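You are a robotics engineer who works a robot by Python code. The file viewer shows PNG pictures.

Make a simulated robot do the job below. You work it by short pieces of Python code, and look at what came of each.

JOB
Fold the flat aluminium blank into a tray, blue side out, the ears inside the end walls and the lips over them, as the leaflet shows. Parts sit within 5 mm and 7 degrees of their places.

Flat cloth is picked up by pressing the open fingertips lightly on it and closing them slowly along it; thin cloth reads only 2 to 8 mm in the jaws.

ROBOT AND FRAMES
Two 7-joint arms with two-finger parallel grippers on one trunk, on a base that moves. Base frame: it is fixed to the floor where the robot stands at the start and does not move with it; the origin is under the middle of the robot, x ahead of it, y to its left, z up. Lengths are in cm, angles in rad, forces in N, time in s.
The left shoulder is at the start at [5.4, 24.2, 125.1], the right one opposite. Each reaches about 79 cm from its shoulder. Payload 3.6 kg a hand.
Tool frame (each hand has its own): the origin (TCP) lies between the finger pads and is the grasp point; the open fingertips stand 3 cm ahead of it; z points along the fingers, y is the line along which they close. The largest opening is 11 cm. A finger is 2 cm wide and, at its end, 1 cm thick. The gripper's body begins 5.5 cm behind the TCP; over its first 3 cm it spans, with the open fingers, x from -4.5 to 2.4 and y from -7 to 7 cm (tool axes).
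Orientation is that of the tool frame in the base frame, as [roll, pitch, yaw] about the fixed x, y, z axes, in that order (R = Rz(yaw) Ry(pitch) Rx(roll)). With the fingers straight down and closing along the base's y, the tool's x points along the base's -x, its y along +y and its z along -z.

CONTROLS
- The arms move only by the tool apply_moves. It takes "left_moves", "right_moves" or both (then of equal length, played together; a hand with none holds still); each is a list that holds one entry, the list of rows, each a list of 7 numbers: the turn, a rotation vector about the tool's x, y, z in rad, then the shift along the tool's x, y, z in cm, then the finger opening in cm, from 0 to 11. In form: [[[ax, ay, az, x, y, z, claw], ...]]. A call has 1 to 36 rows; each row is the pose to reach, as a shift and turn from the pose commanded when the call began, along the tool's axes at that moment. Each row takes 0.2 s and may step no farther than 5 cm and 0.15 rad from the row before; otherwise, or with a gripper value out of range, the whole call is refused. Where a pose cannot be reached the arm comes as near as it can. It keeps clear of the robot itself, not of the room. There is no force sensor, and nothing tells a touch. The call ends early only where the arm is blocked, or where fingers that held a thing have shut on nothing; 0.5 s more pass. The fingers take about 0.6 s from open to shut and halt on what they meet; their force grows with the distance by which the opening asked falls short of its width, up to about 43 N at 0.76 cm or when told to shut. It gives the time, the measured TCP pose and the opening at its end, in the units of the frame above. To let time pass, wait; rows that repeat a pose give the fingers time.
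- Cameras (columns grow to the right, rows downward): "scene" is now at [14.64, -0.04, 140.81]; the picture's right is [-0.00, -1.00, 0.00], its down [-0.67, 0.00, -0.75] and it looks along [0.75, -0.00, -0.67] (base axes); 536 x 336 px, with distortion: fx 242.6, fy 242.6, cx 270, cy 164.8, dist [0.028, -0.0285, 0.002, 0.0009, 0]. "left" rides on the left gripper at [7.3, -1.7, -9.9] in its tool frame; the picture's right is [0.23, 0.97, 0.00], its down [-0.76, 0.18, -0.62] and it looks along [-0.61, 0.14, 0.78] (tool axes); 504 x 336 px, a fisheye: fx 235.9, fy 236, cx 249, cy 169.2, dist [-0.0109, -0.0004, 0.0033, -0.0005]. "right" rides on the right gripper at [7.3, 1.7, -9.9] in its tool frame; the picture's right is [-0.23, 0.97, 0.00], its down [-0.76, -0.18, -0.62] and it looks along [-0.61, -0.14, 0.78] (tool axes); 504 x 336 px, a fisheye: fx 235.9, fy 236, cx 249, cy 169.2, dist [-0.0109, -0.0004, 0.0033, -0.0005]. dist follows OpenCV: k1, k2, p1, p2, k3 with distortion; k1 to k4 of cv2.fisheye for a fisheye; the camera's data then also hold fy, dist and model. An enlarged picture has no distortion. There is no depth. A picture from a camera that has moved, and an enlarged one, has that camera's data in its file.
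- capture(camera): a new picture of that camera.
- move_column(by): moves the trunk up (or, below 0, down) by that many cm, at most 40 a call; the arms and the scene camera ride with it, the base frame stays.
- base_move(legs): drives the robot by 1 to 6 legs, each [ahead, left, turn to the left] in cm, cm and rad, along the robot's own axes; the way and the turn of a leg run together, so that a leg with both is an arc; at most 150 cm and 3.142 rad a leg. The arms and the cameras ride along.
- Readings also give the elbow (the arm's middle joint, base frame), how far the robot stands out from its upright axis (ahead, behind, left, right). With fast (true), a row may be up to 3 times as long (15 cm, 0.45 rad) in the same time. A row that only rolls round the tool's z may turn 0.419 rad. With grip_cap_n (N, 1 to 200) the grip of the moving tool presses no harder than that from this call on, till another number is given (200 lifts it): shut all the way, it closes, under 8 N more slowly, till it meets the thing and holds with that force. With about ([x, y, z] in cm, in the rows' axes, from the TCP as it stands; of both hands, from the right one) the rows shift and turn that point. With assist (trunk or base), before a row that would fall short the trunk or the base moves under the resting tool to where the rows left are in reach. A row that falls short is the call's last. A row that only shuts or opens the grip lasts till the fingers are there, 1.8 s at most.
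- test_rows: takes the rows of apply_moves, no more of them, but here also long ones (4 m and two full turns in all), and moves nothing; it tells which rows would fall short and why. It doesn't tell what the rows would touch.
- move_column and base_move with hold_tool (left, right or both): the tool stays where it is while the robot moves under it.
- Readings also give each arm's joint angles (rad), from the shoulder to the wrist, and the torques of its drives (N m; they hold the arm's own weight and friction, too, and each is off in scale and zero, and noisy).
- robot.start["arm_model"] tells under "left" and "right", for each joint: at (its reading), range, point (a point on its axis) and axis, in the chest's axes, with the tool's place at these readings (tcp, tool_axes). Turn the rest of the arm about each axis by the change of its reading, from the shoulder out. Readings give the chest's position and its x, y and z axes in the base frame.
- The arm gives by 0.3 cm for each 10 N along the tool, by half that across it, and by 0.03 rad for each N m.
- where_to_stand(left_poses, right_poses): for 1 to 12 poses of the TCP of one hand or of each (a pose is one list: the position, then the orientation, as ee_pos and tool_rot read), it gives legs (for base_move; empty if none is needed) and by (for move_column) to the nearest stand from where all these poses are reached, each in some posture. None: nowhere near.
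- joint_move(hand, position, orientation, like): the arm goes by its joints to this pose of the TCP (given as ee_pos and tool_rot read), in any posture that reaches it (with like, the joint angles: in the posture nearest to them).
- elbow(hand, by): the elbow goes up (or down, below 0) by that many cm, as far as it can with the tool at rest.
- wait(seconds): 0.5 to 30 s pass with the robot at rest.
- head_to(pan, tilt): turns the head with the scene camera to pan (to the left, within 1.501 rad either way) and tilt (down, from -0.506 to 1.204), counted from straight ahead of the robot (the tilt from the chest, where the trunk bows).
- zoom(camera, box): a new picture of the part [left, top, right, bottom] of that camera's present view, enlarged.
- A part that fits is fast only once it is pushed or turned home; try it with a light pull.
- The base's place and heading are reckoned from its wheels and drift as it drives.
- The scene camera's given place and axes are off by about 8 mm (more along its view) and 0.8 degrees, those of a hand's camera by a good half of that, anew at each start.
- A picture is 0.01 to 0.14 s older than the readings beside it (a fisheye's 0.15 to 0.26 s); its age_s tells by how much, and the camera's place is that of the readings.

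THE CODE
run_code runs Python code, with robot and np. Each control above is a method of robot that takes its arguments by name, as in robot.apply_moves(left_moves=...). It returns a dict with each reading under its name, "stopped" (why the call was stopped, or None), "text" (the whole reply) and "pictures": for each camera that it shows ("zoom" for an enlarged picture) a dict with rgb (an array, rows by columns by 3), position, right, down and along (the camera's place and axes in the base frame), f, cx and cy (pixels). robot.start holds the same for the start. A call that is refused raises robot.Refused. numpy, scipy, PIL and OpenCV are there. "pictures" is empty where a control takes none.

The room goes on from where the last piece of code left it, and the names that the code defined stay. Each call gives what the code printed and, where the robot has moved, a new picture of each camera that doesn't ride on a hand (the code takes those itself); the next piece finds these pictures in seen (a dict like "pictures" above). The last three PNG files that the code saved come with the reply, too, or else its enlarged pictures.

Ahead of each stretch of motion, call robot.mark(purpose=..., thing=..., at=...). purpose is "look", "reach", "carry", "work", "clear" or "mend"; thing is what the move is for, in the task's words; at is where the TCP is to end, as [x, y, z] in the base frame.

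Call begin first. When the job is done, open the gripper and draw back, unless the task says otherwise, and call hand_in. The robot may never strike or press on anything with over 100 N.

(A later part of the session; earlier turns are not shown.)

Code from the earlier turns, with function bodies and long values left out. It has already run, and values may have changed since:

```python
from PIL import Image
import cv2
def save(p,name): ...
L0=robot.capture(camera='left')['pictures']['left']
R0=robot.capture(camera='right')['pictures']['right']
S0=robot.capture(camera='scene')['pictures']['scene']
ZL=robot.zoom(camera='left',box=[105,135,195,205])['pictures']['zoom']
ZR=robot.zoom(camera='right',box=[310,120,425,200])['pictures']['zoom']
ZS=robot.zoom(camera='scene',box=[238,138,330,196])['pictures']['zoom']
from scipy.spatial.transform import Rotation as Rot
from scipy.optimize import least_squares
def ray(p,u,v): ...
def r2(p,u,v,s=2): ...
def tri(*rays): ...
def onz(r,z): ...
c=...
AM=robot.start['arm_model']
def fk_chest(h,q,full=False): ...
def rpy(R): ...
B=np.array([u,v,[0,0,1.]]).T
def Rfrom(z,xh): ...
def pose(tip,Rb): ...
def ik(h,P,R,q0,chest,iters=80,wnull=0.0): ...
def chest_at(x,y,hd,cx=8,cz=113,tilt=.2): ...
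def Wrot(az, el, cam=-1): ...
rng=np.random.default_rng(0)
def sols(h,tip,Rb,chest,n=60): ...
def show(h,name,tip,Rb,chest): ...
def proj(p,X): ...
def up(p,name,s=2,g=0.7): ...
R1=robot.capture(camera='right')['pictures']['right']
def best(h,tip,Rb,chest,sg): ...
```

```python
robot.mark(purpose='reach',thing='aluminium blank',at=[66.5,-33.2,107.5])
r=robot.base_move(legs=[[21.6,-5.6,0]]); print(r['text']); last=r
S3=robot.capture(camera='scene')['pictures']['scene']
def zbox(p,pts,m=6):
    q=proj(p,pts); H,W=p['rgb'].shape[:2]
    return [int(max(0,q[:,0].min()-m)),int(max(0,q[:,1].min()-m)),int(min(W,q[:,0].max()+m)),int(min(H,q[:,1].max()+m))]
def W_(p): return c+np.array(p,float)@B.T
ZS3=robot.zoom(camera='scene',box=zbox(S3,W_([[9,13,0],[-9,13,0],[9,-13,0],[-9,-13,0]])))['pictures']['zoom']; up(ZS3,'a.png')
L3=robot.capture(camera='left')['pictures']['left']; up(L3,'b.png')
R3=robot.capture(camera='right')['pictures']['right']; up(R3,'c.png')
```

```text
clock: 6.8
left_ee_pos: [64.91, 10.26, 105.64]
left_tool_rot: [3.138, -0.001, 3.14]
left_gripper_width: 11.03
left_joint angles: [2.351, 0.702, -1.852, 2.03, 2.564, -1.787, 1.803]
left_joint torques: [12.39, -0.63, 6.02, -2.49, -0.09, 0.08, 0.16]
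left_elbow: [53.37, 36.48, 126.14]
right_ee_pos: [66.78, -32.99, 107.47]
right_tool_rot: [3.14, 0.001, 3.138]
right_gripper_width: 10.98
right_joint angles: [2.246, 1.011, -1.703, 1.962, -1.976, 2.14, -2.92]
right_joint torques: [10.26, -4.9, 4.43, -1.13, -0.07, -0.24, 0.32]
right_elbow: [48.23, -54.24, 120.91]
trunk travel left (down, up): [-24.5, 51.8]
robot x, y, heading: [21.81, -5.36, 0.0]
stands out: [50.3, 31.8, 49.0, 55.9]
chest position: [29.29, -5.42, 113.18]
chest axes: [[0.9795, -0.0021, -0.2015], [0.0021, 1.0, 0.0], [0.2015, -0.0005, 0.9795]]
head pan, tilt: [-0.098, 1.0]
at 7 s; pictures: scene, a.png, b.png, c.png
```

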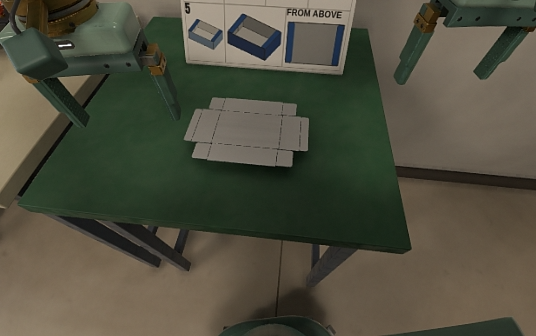

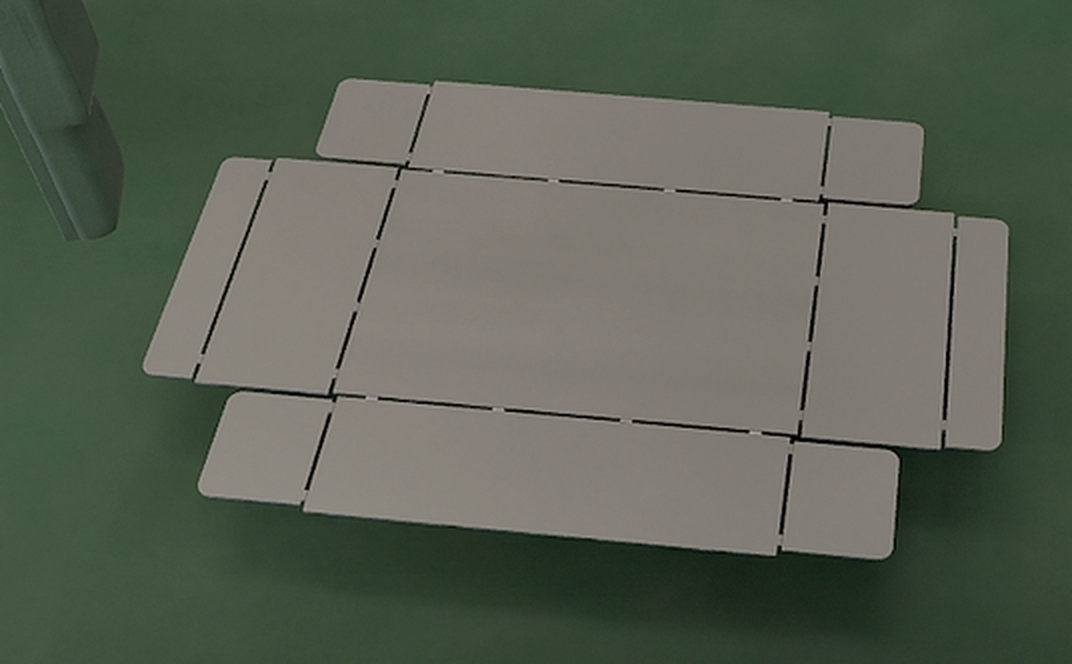

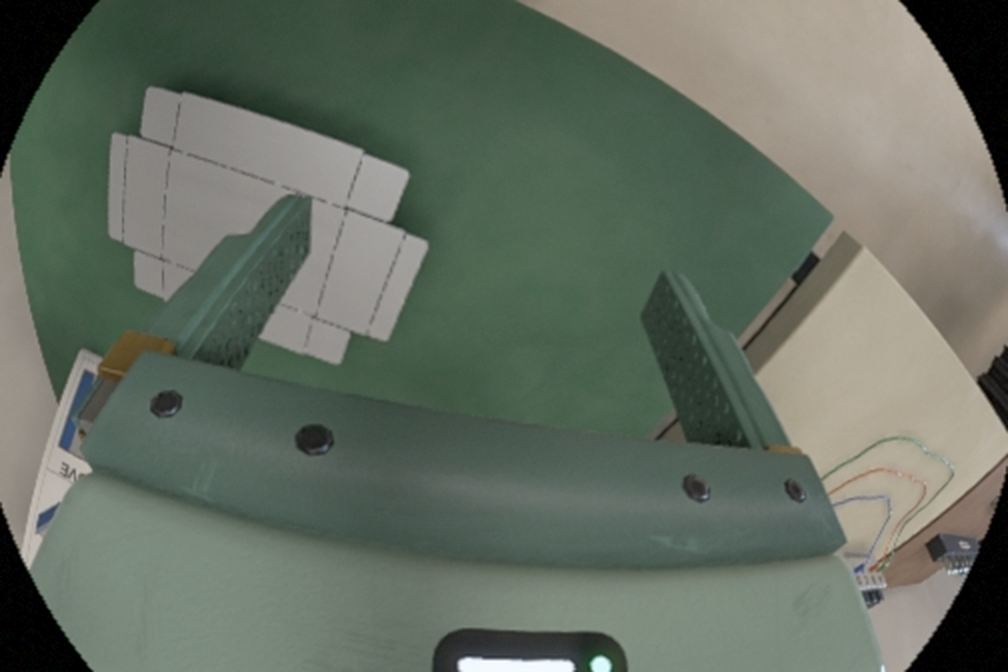

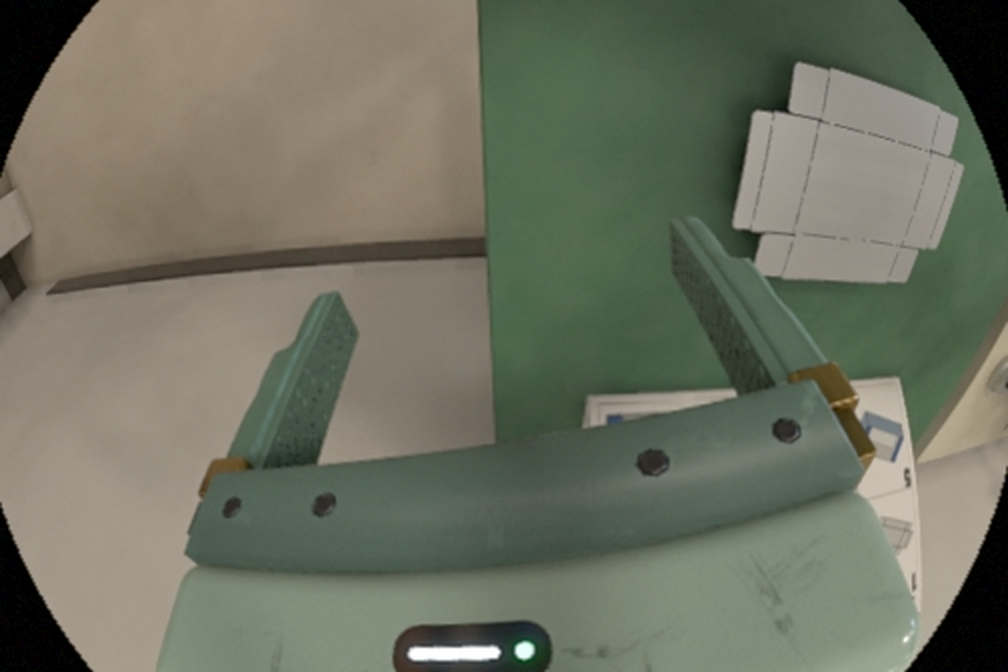

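```python
ZL3=robot.zoom(camera='left',box=[50,38,220,188])['pictures']['zoom']; up(ZL3,'a.png')
ZR3=robot.zoom(camera='right',box=[362,26,486,146])['pictures']['zoom']; up(ZR3,'b.png')
for p in (ZL3,ZR3): print({k:v for k,v in p.items() if k!='rgb'},p['rgb'].shape)
st3=dict(last)
```

```text
{'position': array([ 57.53,   8.59, 115.54]), 'right': array([-0.226,  0.974,  0.002]), 'down': array([0.762, 0.176, 0.623]), 'along': array([ 0.606,  0.142, -0.783]), 'f': 408.7, 'cx': 554.5, 'cy': 412.5, 'age_s': 0.208} (504, 504, 3)
{'position': array([ 59.56, -31.08, 117.35]), 'right': array([ 0.228,  0.974, -0.001]), 'down': array([ 0.761, -0.177,  0.623]), 'along': array([ 0.607, -0.142, -0.782]), 'f': 247.4, 'cx': -26.7, 'cy': 530.3, 'age_s': 0.247} (504, 504, 3)
at 7 s; pictures: a.png, b.png
```

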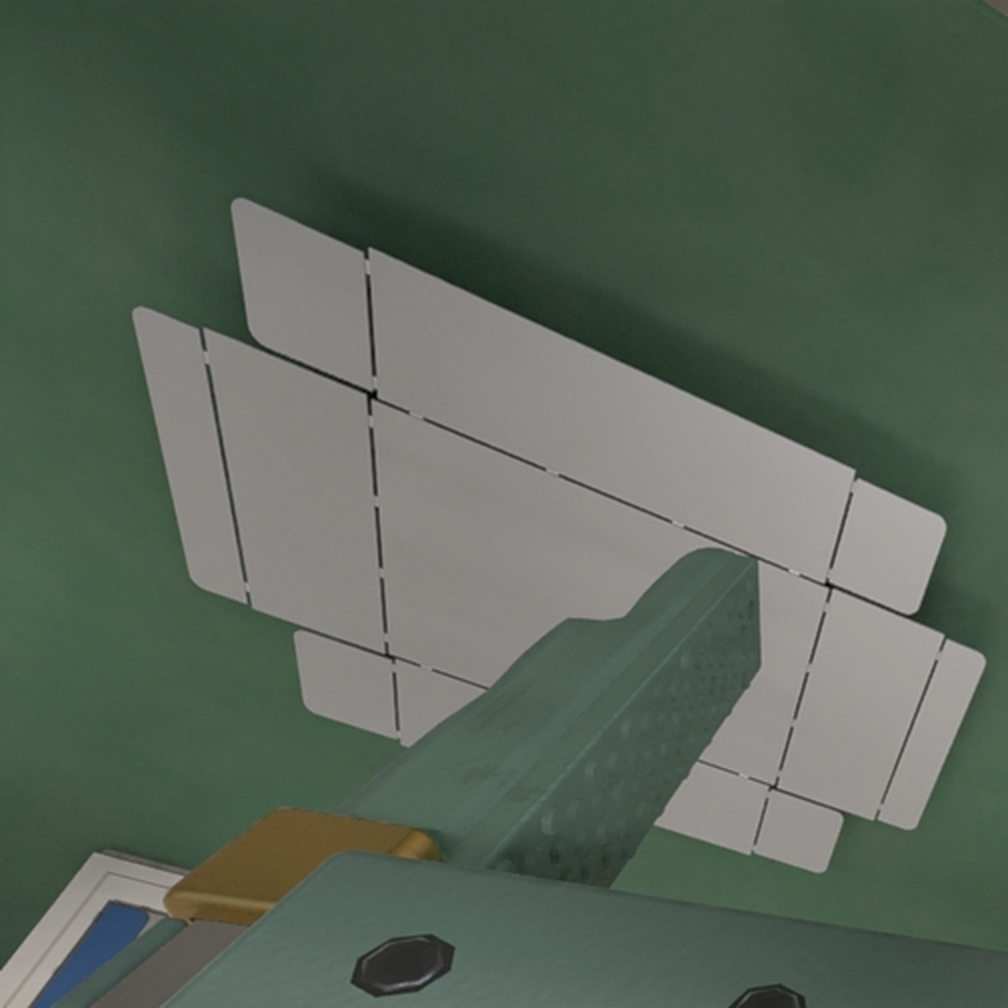

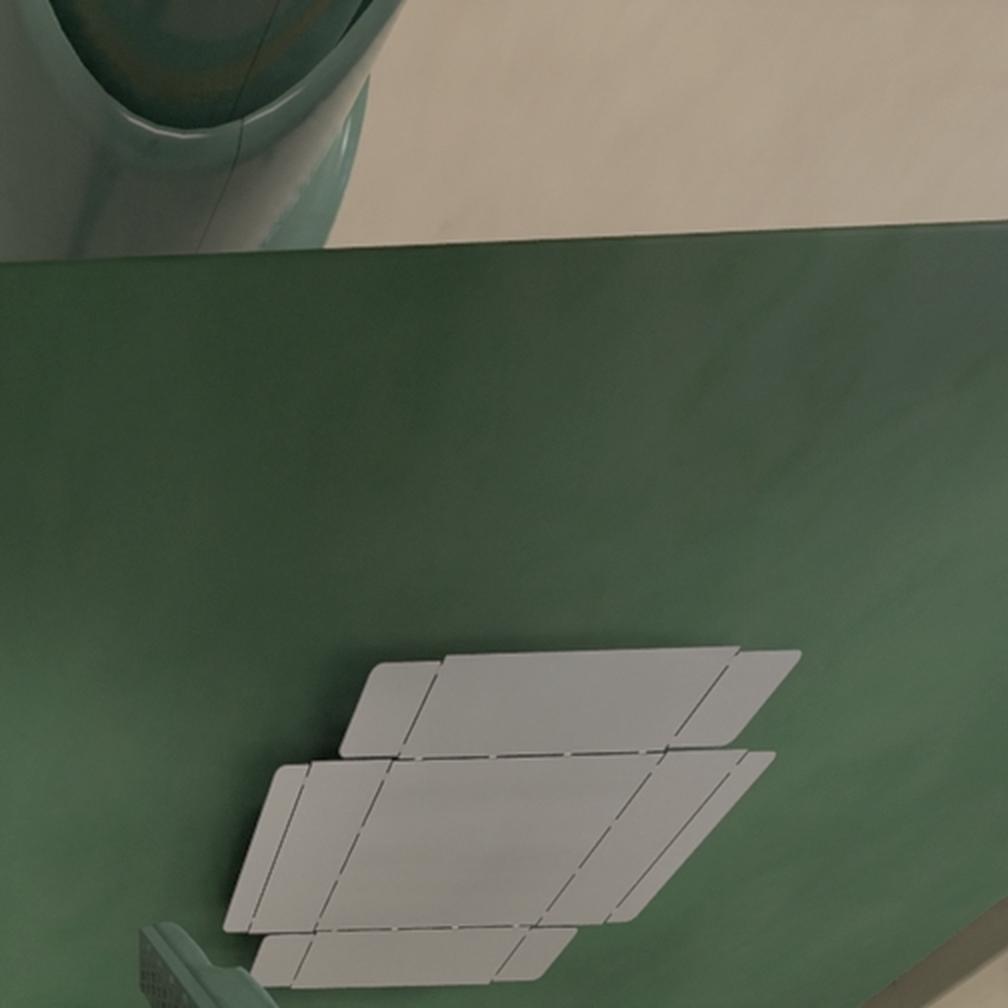

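```python
from scipy.ndimage import map_coordinates, gaussian_filter
CAL={k:np.zeros(6) for k in ('scene','left','right')}
def corr(p,cam,cal=None):
    k=(CAL if cal is None else cal)[cam]
    M=np.array([p['right'],p['down'],p['along']]).T
    U,_,Vt=np.linalg.svd(M); M=U@Vt
    q=dict(p); q['position']=np.array(p['position'])+M@k[:3]
    M2=M@Rot.from_rotvec(k[3:]).as_matrix(); q['right'],q['down'],q['along']=M2.T
    return q
D=dict(hu=4.47,hv=6.5,wu=8.3,ev=6.4,lv=10.55,tv=12.1,eo=9.37,eu=8.1,ei=4.62,ew=4.37)
def Bm(yaw): return Rot.from_euler('z',yaw).as_matrix()
def flat_edges(D):
    E=[]
    for s in (1,-1):
        E.append(('slit',[s*D['hu'],-4.8,0],[s*D['hu'],4.8,0],None))
        E.append(('slit',[-3,s*D['hv'],0],[3,s*D['hv'],0],None))
        E.append(('slit',[-3,s*D['lv'],0],[3,s*D['lv'],0],None))
        E.append(('edge',[s*D['wu'],-6,0],[s*D['wu'],6,0],[s,0,0]))
        E.append(('edge',[-3.5,s*D['tv'],0],[3.5,s*D['tv'],0],[0,s,0]))
        for t in (1,-1):
            E.append(('slit',[t*5.6,s*D['ev'],0],[t*7.2,s*D['ev'],0],None))
            E.append(('edge',[t*5.3,s*D['eo'],0],[t*7.5,s*D['eo'],0],[0,s,0]))
            E.append(('edge',[t*D['eu'],s*6.8,0],[t*D['eu'],s*8.7,0],[t,0,0]))
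    return E
obs_pts=[(ZS3,'scene',dict(NL=(333,395),NR=(796,438),FR=(825,203),FL=(404,167))),
 (ZL3,'left',dict(NL=(829,586),NR=(372,396),FR=(390,657),FL=(774,788))),
 (ZR3,'right',dict(NL=(667,750),NR=(396,759),FR=(316,931),FL=(534,926)))]
sg=dict(NL=(-1,1),NR=(-1,-1),FR=(1,-1),FL=(1,1))
for k in sg: print(k,tri(*[r2(p,*d[k]) for p,_,d in obs_pts]),tri(*[r2(p,*d[k]) for p,_,d in obs_pts[1:]]))
def single(p,d):
    def f(x):
        X=x[:3]+np.array([[sg[k][0]*4.47,sg[k][1]*6.46,0] for k in d])@Bm(x[3]).T
        return (proj(p,X)-((np.array([d[k] for k in d])+.5)/2-.5)).ravel()
    s=least_squares(f,[72.4,-4.9,89,-.2]); return s.x,np.abs(s.fun).max()
def measure(p,x,E,rng_px=4,n=14):
    g=gaussian_filter(p['rgb'][:,:,0].astype(float),0.6); out=[]
    for j,(kind,a,b,o) in enumerate(E):
        X=x[:3]+np.linspace(a,b,n)@Bm(x[3]).T; q=proj(p,X); t=q[-1]-q[0]; t/=np.linalg.norm(t); nn=np.array([-t[1],t[0]])
        if o is not None and (proj(p,X[0]+Bm(x[3])@np.array(o)*.2)[0]-q[0])@nn<0: nn=-nn
        ss=np.arange(-rng_px,rng_px+.01,.1)
        for qi in q:
            pp=qi+ss[:,None]*nn
            if pp.min()<2 or pp[:,0].max()>g.shape[1]-3 or pp[:,1].max()>g.shape[0]-3: continue
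            pr=map_coordinates(g,[pp[:,1],pp[:,0]],order=3,prefilter=False)
            if kind=='slit':
                i=pr.argmin()
                if min(pr[0],pr[-1])-pr[i]>12 and min(pr[0],pr[-1])>75: out.append((j,pp[i]))
            else:
                dd=np.gradient(pr); i=dd.argmin()
                if pr[0]-pr[-1]>35 and 5<i<len(ss)-5: out.append((j,pp[i]))
    return out
views=[]
for p,cam,d in obs_pts:
    x,e=single(p,d); m=measure(p,x,flat_edges(D)); print(cam,x,e,len(m)); views.append((p,cam,m))
```

```text
NL (array([70.214,  2.098, 89.008]), [0.4, 0.21, 0.39]) (array([70.306,  1.942, 89.247]), [0.22, 0.22])
NR (array([ 67.374, -10.694,  89.244]), [0.52, 0.34, 0.58]) (array([ 67.504, -10.881,  89.545]), [0.37, 0.37])
FR (array([ 76.034, -12.602,  89.379]), [0.6, 0.28, 0.47]) (array([ 76.137, -12.769,  89.713]), [0.21, 0.21])
FL (array([78.999,  0.163, 89.085]), [0.49, 0.24, 0.32]) (array([79.079,  0.005, 89.353]), [0.1, 0.1])
scene [72.67  -5.07  89.046 -0.216] 0.6487330354341623 301
left [72.69  -5.132 90.001 -0.217] 0.6073154902785518 282
right [73.651 -5.106 89.184 -0.204] 0.40926377697689986 300
at 7 s; pictures: none, as the robot has not moved
```

```python
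def tool(stt,h): return np.array(stt[h+'_ee_pos']),Rot.from_euler('xyz',stt[h+'_tool_rot']).as_matrix()
def finger_lines(stt,h):
    P,R=tool(stt,h); w=stt[h+'_gripper_width']/2; Ls=[]
    for s in (1,-1):
        cs=[[1,s*w],[1,s*(w+1)],[-1,s*(w+1)],[-1,s*w]]
        for i in range(4):
            Ls.append((P+R@np.r_[cs[i],3],P+R@np.r_[cs[(i+1)%4],3])); Ls.append((P+R@np.r_[cs[i],3],P+R@np.r_[cs[i],0]))
    return Ls
def draw(p,cam,lines,name=None,s=2,col=(255,0,0),g=.6,more=()):
    a=(255*(p['rgb']/255.)**g).astype(np.uint8); a=cv2.resize(a,None,fx=s,fy=s,interpolation=cv2.INTER_CUBIC); pc=corr(p,cam)
    for ls,cl in ((lines,col),)+tuple(more):
        for A,B_ in ls:
            X=np.linspace(A,B_,8)
            if ((X-pc['position'])@pc['along']).min()<.5: continue
            q=(proj(pc,X)+.5)*s-.5
            cv2.polylines(a,[np.round(q*16).astype(np.int32)],False,cl,1,cv2.LINE_AA,4)
    if name: Image.fromarray(a).save(name)
    return a
def zm(cam,box): return robot.zoom(camera=cam,box=[int(b) for b in box])['pictures']['zoom']
FL=finger_lines(st3,'left'); FR=finger_lines(st3,'right')
fz=dict(l1=zm('left',[100,80,184,164]),l2=zm('left',[295,110,379,194]),r1=zm('right',[120,120,204,204]),r2=zm('right',[310,90,394,174]))
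a=[draw(fz[k],'left' if k[0]=='l' else 'right',FL if k[0]=='l' else FR,s=1) for k in fz]
Image.fromarray(np.vstack([np.hstack(a[:2]),np.hstack(a[2:])])).save('a.png')
sz=dict(l1=zm('scene',[30,80,120,136]),l2=zm('scene',[130,75,220,131]),r1=zm('scene',[360,40,450,96]),r2=zm('scene',[445,35,535,91]))
a=[draw(sz[k],'scene',FL+FR,s=1) for k in sz]
Image.fromarray(np.vstack([np.hstack(a[:2]),np.hstack(a[2:])])).save('b.png')
```

```text
at 7 s; pictures: a.png, b.png
```

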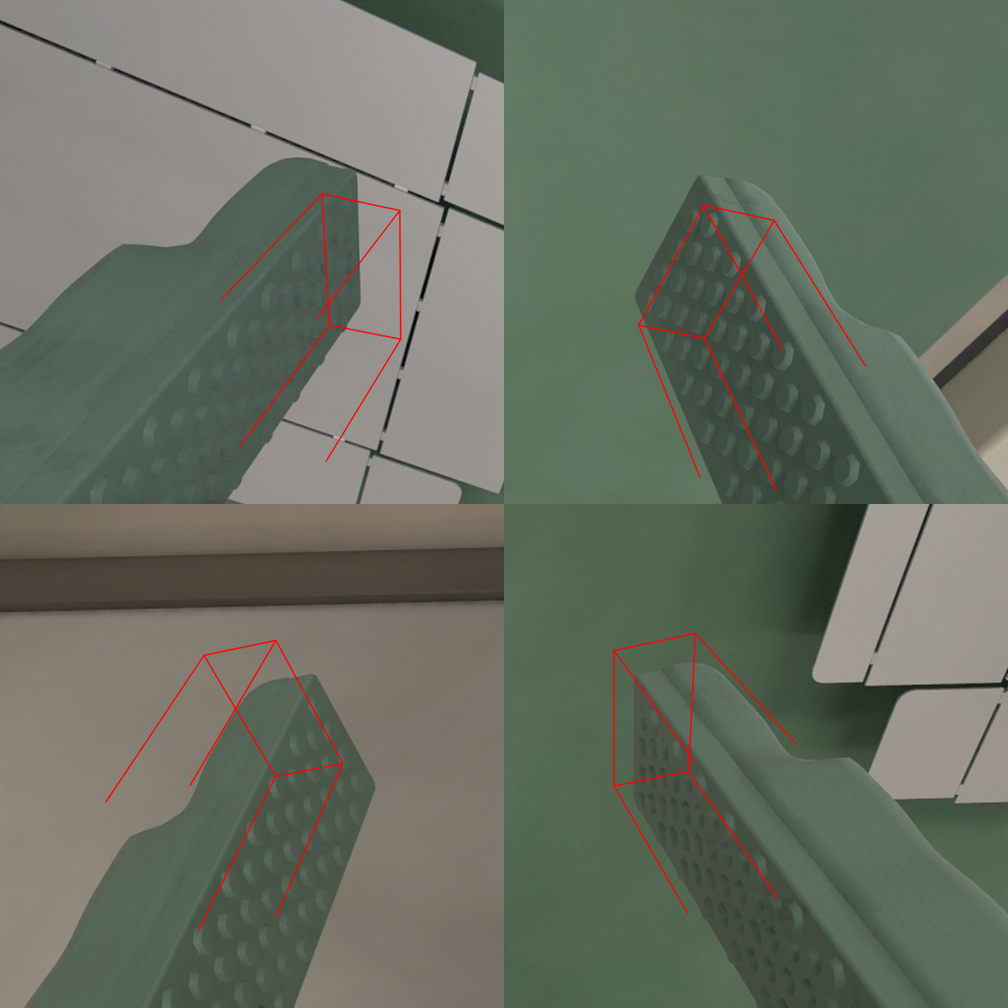

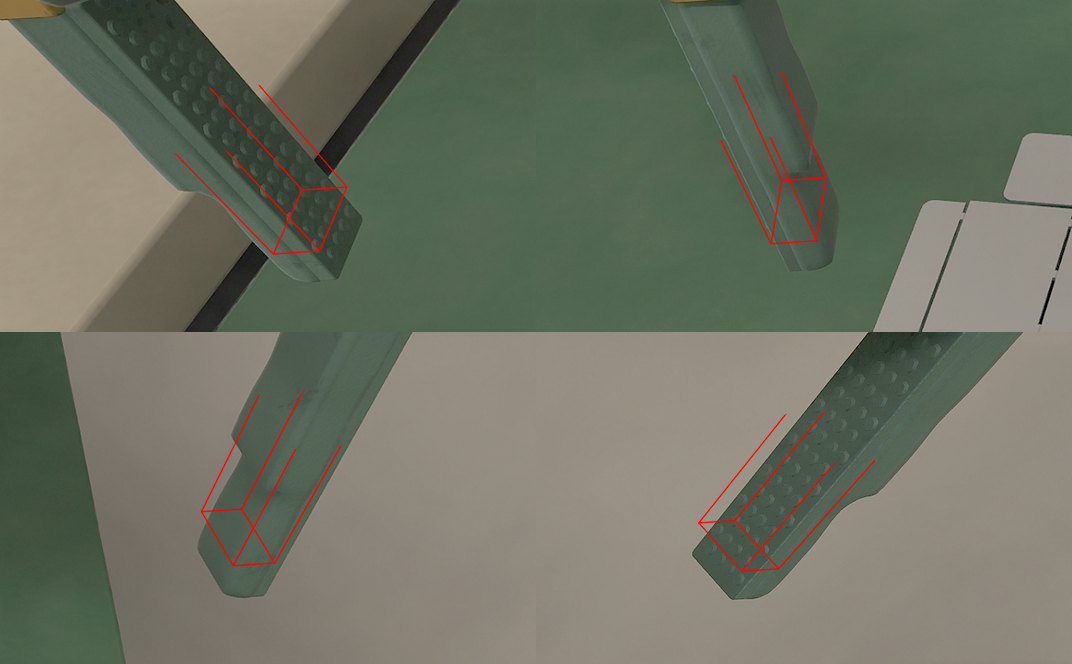

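```python
def padc(stt,h,sx,sy):
    P,R=tool(stt,h); return P+R@np.array([sx,sy*5.5,3])
known=[(fz['l1'],'left',padc(st3,'left',1,-1),(357,170)),(fz['l1'],'left',padc(st3,'left',-1,-1),(361,304)),
(fz['l2'],'left',padc(st3,'left',1,1),(197,174)),(fz['l2'],'left',padc(st3,'left',-1,1),(130,297)),
(fz['r1'],'right',padc(st3,'right',1,-1),(314,169)),(fz['r1'],'right',padc(st3,'right',-1,-1),(377,282)),
(fz['r2'],'right',padc(st3,'right',1,1),(129,169)),(fz['r2'],'right',padc(st3,'right',-1,1),(131,308)),
(sz['l1'],'scene',padc(st3,'left',1,1),(337,280)),(sz['l1'],'scene',padc(st3,'left',-1,1),(364,217)),(sz['l2'],'scene',padc(st3,'left',1,-1),(253,272)),
(sz['r1'],'scene',padc(st3,'right',1,1),(264,264)),(sz['r2'],'scene',padc(st3,'right',1,-1),(198,269)),(sz['r2'],'scene',padc(st3,'right',-1,-1),(156,222))]
dk=['hu','hv','wu','ev','lv','tv','eo','eu']
def edge_res(pc,x,E,m):
    ends=[proj(pc,x[:3]+np.array([e[1],e[2]])@Bm(x[3]).T) for e in E]; out=[]
    for j,q in m:
        a,b=ends[j]; t=(b-a)/np.linalg.norm(b-a); out.append((q-a)@[-t[1],t[0]])
    return np.array(out)
def ba(z):
    x=z[:4]; cal=dict(scene=z[4:10],left=z[10:16],right=z[16:22]); DD=dict(D); DD.update(zip(dk,z[22:30])); E=flat_edges(DD); r=[]
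    for p,cam,m in views: r.append(edge_res(corr(p,cam,cal),x,E,m)/1.5)
    for p,cam,X,q in known: r.append((proj(corr(p,cam,cal),X)[0]-q)/3)
    r.append(cal['scene']/[.6,.6,.9,.01,.01,.01]); r.append(cal['left']/[.35,.35,.5,.006,.006,.006]); r.append(cal['right']/[.35,.35,.5,.006,.006,.006])
    return np.concatenate(r)
s=least_squares(ba,np.r_[72.7,-5.1,89.3,-.21,np.zeros(18),[D[k] for k in dk]],loss='soft_l1',x_scale='jac')
z=s.x; sd=np.sqrt(np.diag(np.linalg.inv(s.jac.T@s.jac)))
print(z[:4],sd[:4]); print(z[4:22].reshape(3,6)); print(dict(zip(dk,z[22:].round(3)))); print(s.fun[-18-28:-18]*3, np.std(s.fun[:-46])*1.5)
CAL=dict(scene=z[4:10],left=z[10:16],right=z[16:22]); D.update(zip(dk,z[22:30])); c=z[:3].copy(); yaw=z[3]; B=Bm(yaw); zsol=z.copy()
def rect(p,cam,zz=0,ext=(10,13.5),ppc=38):
    us=np.arange(ext[0],-ext[0],-1/ppc); vs=np.arange(ext[1],-ext[1],-1/ppc); V,U=np.meshgrid(vs,us)
    q=proj(corr(p,cam),W_(np.c_[U.ravel(),V.ravel(),np.full(U.size,zz)])).astype(np.float32)
    return cv2.remap(p['rgb'],q[:,0].reshape(U.shape),q[:,1].reshape(U.shape),cv2.INTER_CUBIC)
Image.fromarray(rect(ZL3,'left')).save('a.png')
cS0,cL0,cR0=corr(S0,'scene'),corr(L0,'left'),corr(R0,'right')
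print('table NL',tri(r2(cL0,641,320),r2(cR0,972,198),r2(cS0,283,399)))
print('table NR',tri(r2(cL0,83,119),r2(cR0,481,141),r2(cS0,776,484),r2(corr(R1,'right'),476,182),ray(corr(S3,'scene'),411,249)))
print('NL',tri(r2(corr(ZL,'left'),648,507),r2(corr(ZR,'right'),692,420),r2(corr(ZS,'scene'),280,390)),W_([-4.5,6.5,0]))
```

```text
[73.743 -4.956 88.856 -0.213] [0.069 0.024 0.07  0.002]
[[-0.115 -0.55  -0.399  0.001  0.001 -0.001]
 [ 0.127  0.353  0.7    0.001  0.009 -0.001]
 [-0.369 -0.337 -0.288 -0.003 -0.002  0.01 ]]
{'hu': np.float64(4.507), 'hv': np.float64(6.703), 'wu': np.float64(8.534), 'ev': np.float64(6.523), 'lv': np.float64(10.718), 'tv': np.float64(12.338), 'eo': np.float64(9.547), 'eu': np.float64(8.335)}
[ 1.361 -3.87   0.791  1.513 -0.768 -2.712 -1.856  1.892 -1.487 -3.058 -0.083  2.07   0.738  1.512 -1.753 -7.047  0.277 -1.517 -0.352 -2.446 -7.591  0.578
  4.102 -1.764 -3.073 -0.795 -3.138 -2.388] 0.18861112979282724
table NL (array([61.954, 37.614, 85.916]), [0.37, 0.22, 0.3])
table NR (array([ 48.085, -30.141,  85.424]), [0.4, 0.15, 0.12, 0.24, 0.13])
NL (array([70.92 ,  2.503, 88.486]), [0.05, 0.1, 0.05]) [70.718  2.348 88.856]
at 7 s; pictures: a.png
```

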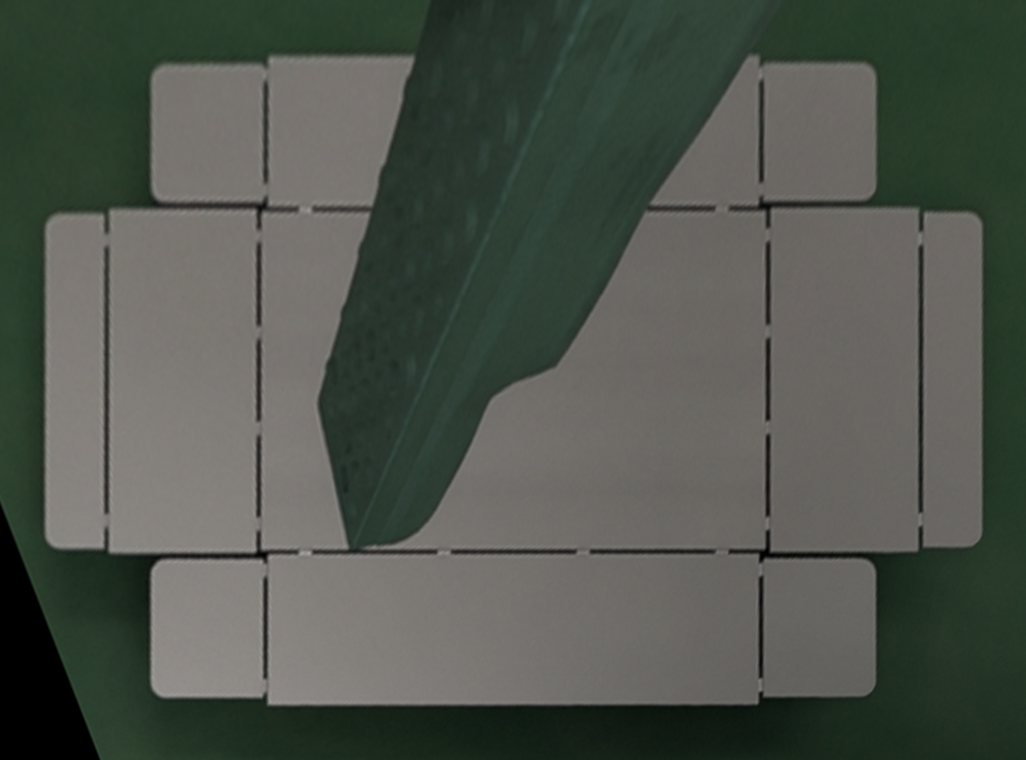

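```python
from scipy.spatial.transform import Slerp
CMD={h:[*tool(last,h),11.0] for h in ('left','right')}
CAM={'left':-1,'right':1}
def Wp(h,T,az,el,w,ref=None):
    # pose with the fingertips' upper edge (or ref, tool frame) at T (blank frame)
    R=B@Wrot(az,el,CAM[h]); ref=np.array([CAM[h],0,3.]) if ref is None else np.array(ref,float)
    return [W_(T)-R@ref,R,w]
def Hp(h,T,el,w): return Wp(h,T,90 if h=='left' else -90,el,w,ref=[-CAM[h],0,3.])
def ease(n): t=np.arange(1,n+1)/n; return t*t*(3-2*t)
def seg(a,b,n=None,e=True,bump=(0,0,0),step=3.0):
    ang=np.linalg.norm(Rot.from_matrix(a[1].T@b[1]).as_rotvec()); d=np.linalg.norm(a[0]-b[0])+2*np.linalg.norm(bump)
    if n is None: n=max(2,int(np.ceil(max(ang/.14,d/step)*(1.5 if e else 1))))
    ts=ease(n) if e else np.arange(1,n+1)/n; sl=Slerp([0,1],Rot.from_matrix([a[1],b[1]]))
    return [[a[0]+(b[0]-a[0])*t+4*t*(1-t)*(B@np.array(bump,float)),sl(min(t,1)).as_matrix(),a[2]+(b[2]-a[2])*t] for t in ts]
def rows(h,ps):
    P0,R0,_=CMD[h]
    return [[[float(x) for x in np.r_[Rot.from_matrix(R0.T@R).as_rotvec(),R0.T@(P-P0),np.clip(w,0,11)]] for P,R,w in ps]]
def kw(left,right):
    k={}
    if left and right:
        n=max(len(left),len(right)); left=left+[left[-1]]*(n-len(left)); right=right+[right[-1]]*(n-len(right))
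    if left: k['left_moves']=rows('left',left)
    if right: k['right_moves']=rows('right',right)
    return k
def test(left=None,right=None): print('TEST:',robot.test_rows(**kw(left,right))['text'])
def report(r):
    for h in ('left','right'):
        P,R=tool(r,h); Pc,Rc,_=CMD[h]; ref=np.array([CAM[h],0,3.])
        print(h,'T',(B.T@(P+R@ref-c)).round(2),'err',(B.T@(P-Pc)).round(2),'rot',(B.T@Rot.from_matrix(R@Rc.T).as_rotvec()).round(3),'w',r[h+'_gripper_width'],'elbow',(B.T@(np.array(r[h+'_elbow'])-c)).round(0))
        print('    q',r[h+'_joint angles'],'tau',r[h+'_joint torques'])
    print('chest',r['chest position'],'clock',r['clock'],'stopped',r['stopped'])
LOG=[]
def go(left=None,right=None,**k):
    global last
    r=robot.apply_moves(**kw(left,right),**k); last=r; LOG.append(r)
    for h,ps in (('left',left),('right',right)):
        if ps: CMD[h]=[ps[-1][0].copy(),ps[-1][1].copy(),ps[-1][2]]
    report(r)
    extra=[x for x in r if x not in st3]
    if r['stopped'] or extra: print(extra,r['text'])
    return r
Lpre=Wp('left',[0,12.0,1.0],90,45,11); Rpre=Hp('right',[0,2,2.5],62,4)
pl=seg(CMD['left'],Lpre,21,bump=(0,0,1)); pr=seg(CMD['right'],Rpre,21,bump=(0,0,2))
test(pl,pr)
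```

```text
TEST: every row is in reach
at 7 s; pictures: scene
```

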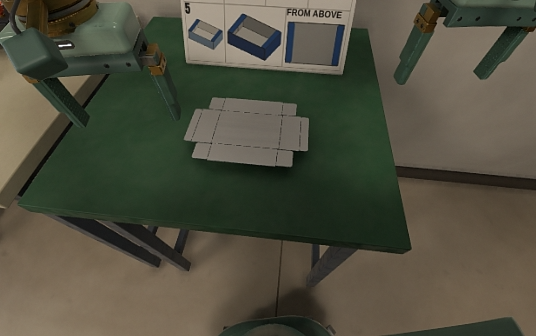

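```python
def hand_boxes(h,ps):
    P,R,w=ps; w=w/2; bx=[]
    def add(nm,lo,hi): lo,hi=np.minimum(lo,hi),np.maximum(lo,hi); bx.append((nm,P+R@((lo+hi)/2),R,(hi-lo)/2))
    for s in (1,-1):
        add('tip',np.array([-1,s*w,0.]),np.array([1,s*(w+1),3.])); add('fing',np.array([-1,s*w,-5.5]),np.array([1,s*(w+1.5),0.2]))
    add('body',np.array([-4.5,-7,-11.5]),np.array([2.4,7,-5.5])); add('wrist',np.array([-5,-5,-24.]),np.array([5,5,-11.5]))
    sy=-1 if h=='left' else 1
    Mc=np.array([[-.23*sy,.97,0],[-.76,-.18*sy,-.62],[-.61,-.14*sy,.78]]).T
    bx.append(('cam',P+R@(np.array([7.3,1.7*sy,-9.9])-1.4*Mc[:,2]),R@Mc,np.array([1.9,1.9,1.7])))
    return bx
g1=np.linspace(-1,1,13); GRID=np.array([[a,b,d] for a in g1 for b in g1 for d in g1 if max(abs(a),abs(b),abs(d))==1])
def sdf(b,X):
    q=np.abs((X-b[1])@b[2])-b[3]; return np.linalg.norm(np.maximum(q,0),axis=1)+np.minimum(q.max(1),0)
def bpts(b): return b[1]+(GRID*b[3])@b[2].T
def bdist(A,Bx):
    best=(99,'','')
    for a in A:
        pa=bpts(a)
        for b in Bx:
            if np.linalg.norm(a[1]-b[1])-np.linalg.norm(a[3])-np.linalg.norm(b[3])>best[0]: continue
            d=min(sdf(b,pa).min(),sdf(a,bpts(b)).min())
            if d<best[0]: best=(round(float(d),2),a[0],b[0])
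    return best
TH=0.12
ANG=dict(N=0,F=0,L=0,R=0,lipL=0,lipR=0,NL=0,NR=0,FL=0,FR=0)
def panel_tf(A):
    def hinge(p,ax,a):
        R=Rot.from_rotvec(np.array(ax,float)*np.radians(a)).as_matrix(); p=np.array(p,float); return R,p-R@p
    def mul(a,b): return a[0]@b[0],a[0]@b[1]+a[1]
    z=-TH/2; T={'base':((np.eye(3),np.zeros(3)),(-D['hu'],D['hu'],-D['hv'],D['hv']))}
    for n,s in (('F',1),('N',-1)):
        t=hinge([s*D['hu'],0,z],[0,-s,0],A[n]); T[n]=(t,(s*D['hu'],s*D['wu'],-D['ev']+.06,D['ev']-.06))
        for m,q in (('L',1),('R',-1)):
            T[n+m]=(mul(t,hinge([0,q*D['ev'],z],[q,0,0],A[n+m])),(s*4.7,s*D['eu'],q*D['ev'],q*D['eo']))
    for m,q in (('L',1),('R',-1)):
        t=hinge([0,q*D['hv'],z],[q,0,0],A[m]); T[m]=(t,(-4.5,4.5,q*D['hv'],q*D['lv']))
        T['lip'+m]=(mul(t,hinge([0,q*D['lv'],z],[q,0,0],A['lip'+m])),(-4.42,4.42,q*D['lv'],q*D['tv']))
    return T
def tray_boxes(A=None):
    out=[]
    for n,((R,t),(u0,u1,v0,v1)) in panel_tf(A or ANG).items():
        out.append((n,W_(R@np.array([(u0+u1)/2,(v0+v1)/2,-TH/2])+t),B@R,np.array([abs(u1-u0)/2,abs(v1-v0)/2,TH/2])))
    return out
def tray_lines(A=None):
    out=[]
    for n,((R,t),(u0,u1,v0,v1)) in panel_tf(A or ANG).items():
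        cs=[W_(R@np.array([a,b,0])+t) for a,b in ((u0,v0),(u1,v0),(u1,v1),(u0,v1))]
        out+=[(cs[i],cs[(i+1)%4]) for i in range(4)]
    return out
ZT=c[2]-3.0
def clear(left=None,right=None,A=None,every=False):
    n=max(len(left or []),len(right or [])); res=[]
    for i in range(n):
        a=hand_boxes('left',left[min(i,len(left)-1)] if left else CMD['left']); b=hand_boxes('right',right[min(i,len(right)-1)] if right else CMD['right'])
        tb=tray_boxes(A[min(i,len(A)-1)] if isinstance(A,list) else A)
        res.append((bdist(a,b),bdist(a,tb),bdist(b,tb),min((round(float(bpts(x)[:,2].min()-ZT),2),x[0]) for x in a+b)))
        if every: print(i,res[-1])
    for j,nm in enumerate(('hand-hand','left-tray','right-tray','table')):
        i=min(range(n),key=lambda i:res[i][j][0]); print(nm,res[i][j],'row',i)
    return res
res=clear(pl,pr)
if min(min(x[j][0] for x in res) for j in range(4))>0.8:
    robot.mark(purpose='reach',thing='left ears of the blank',at=list(Lpre[0]))
    go(pl,pr)
    L4=robot.capture(camera='left')['pictures']['left']; up(L4,'a.png')
    R4=robot.capture(camera='right')['pictures']['right']; draw(R4,'right',tray_lines(),'b.png')
```

```text
hand-hand (8.94, 'tip', 'tip') row 20
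left-tray (1.16, 'tip', 'lipL') row 19
right-tray (2.5, 'tip', 'base') row 20
table (2.59, 'tip') row 20
left T [-0.09 11.84  1.05] err [-0.11 -0.15  0.03] rot [-0.006  0.003  0.007] w 11.03 elbow [-28.  38.  16.]
    q [1.391, 0.738, -1.225, 1.431, 2.47, -1.546, -0.773] tau [15.94, 2.89, 6.79, 1.94, 0.47, 0.52, 0.2]
right T [-0.    3.8   3.41] err [-0.    0.04 -0.03] rot [ 0.001 -0.003  0.003] w 4.25 elbow [ -6. -36.  18.]
    q [1.545, 0.374, -1.326, 1.677, -2.155, 1.497, -0.543] tau [13.67, -1.58, 5.33, 1.64, 0.0, -0.59, 0.22]
chest [29.33, -5.4, 113.18] clock 11.4 stopped None
["left joints allow a turn about the tool's z of", "right joints allow a turn about the tool's z of"] clock: 11.4
left_ee_pos: [76.74, 9.41, 91.3]
left_tool_rot: [-3.138, 0.791, 1.367]
left_gripper_width: 11.03
left_joint angles: [1.391, 0.738, -1.225, 1.431, 2.47, -1.546, -0.773]
left_joint torques: [15.94, 2.89, 6.79, 1.94, 0.47, 0.52, 0.2]
left_elbow: [54.75, 37.74, 104.56]
right_ee_pos: [74.06, -3.48, 94.44]
right_tool_rot: [3.138, -0.49, 1.363]
right_gripper_width: 4.25
right_joint angles: [1.545, 0.374, -1.326, 1.677, -2.155, 1.497, -0.543]
right_joint torques: [13.67, -1.58, 5.33, 1.64, 0.0, -0.59, 0.22]
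right_elbow: [60.49, -38.42, 106.82]
left joints allow a turn about the tool's z of: [2.967, -4.189]
right joints allow a turn about the tool's z of: [4.014, -2.618]
trunk travel left (down, up): [-24.5, 51.8]
robot x, y, heading: [21.79, -5.36, 0.0]
stands out: [63.7, 31.8, 50.6, 39.5]
chest position: [29.33, -5.4, 113.18]
chest axes: [[0.9794, -0.0021, -0.2019], [0.0021, 1.0, -0.0001], [0.2019, -0.0003, 0.9794]]
head pan, tilt: [-0.098, 1.0]
at 11 s; pictures: scene, a.png, b.png
```

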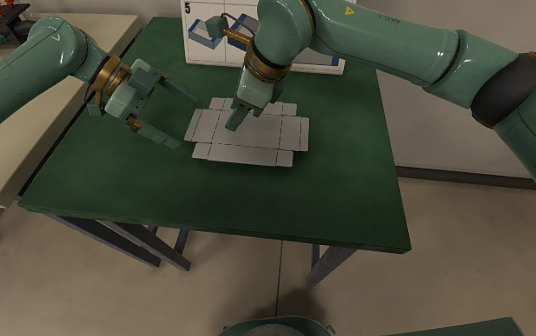

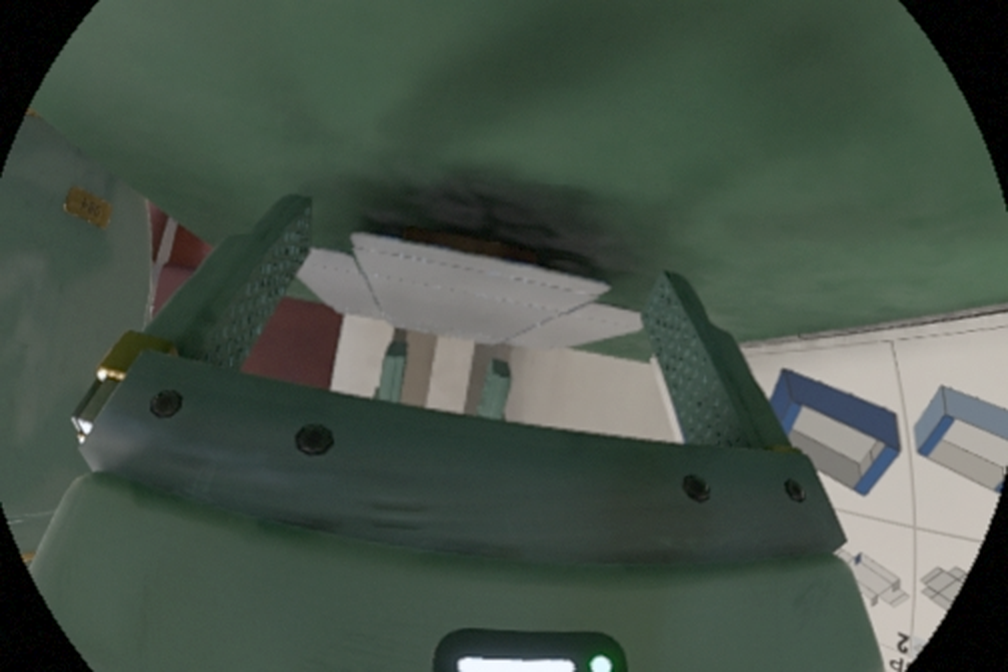

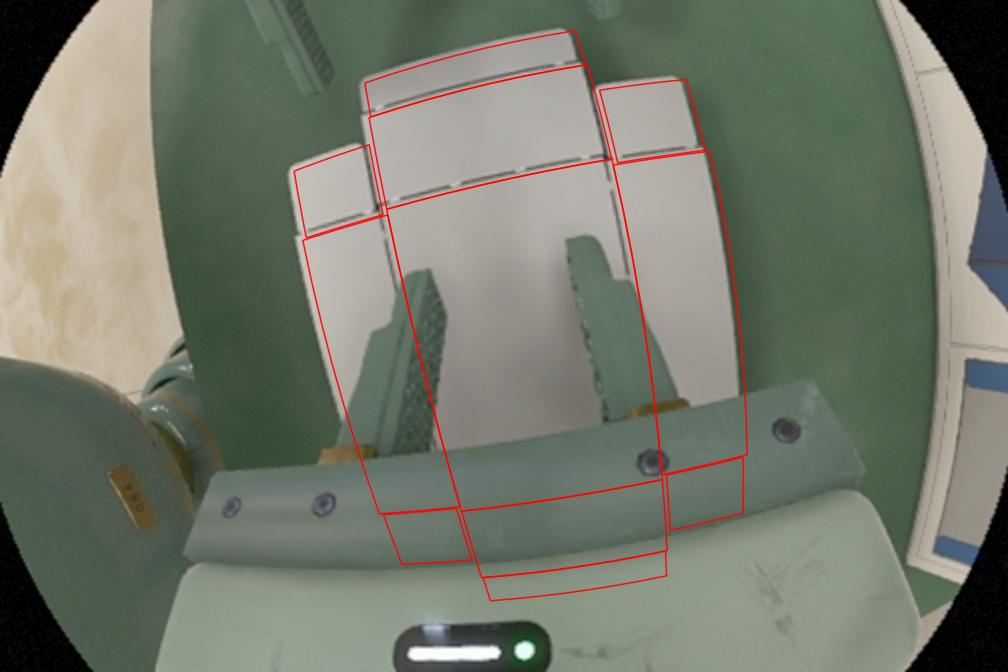

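```python
st4=dict(last)
for k in list(last):
    if 'allow a turn' in k: st3[k]=None
ZL4=zm('left',[140,70,340,210]); ZR4=zm('right',[110,0,390,230]); ZS4=zm('scene',[125,70,320,185])
a=draw(ZL4,'left',tray_lines(),g=.45); Image.fromarray(a).save('a.png')
draw(ZR4,'right',tray_lines()+finger_lines(st4,'left')+finger_lines(st4,'right'),'b.png')
draw(ZS4,'scene',tray_lines()+finger_lines(st4,'left')+finger_lines(st4,'right'),'c.png')
```

```text
at 11 s; pictures: a.png, b.png, c.png
```

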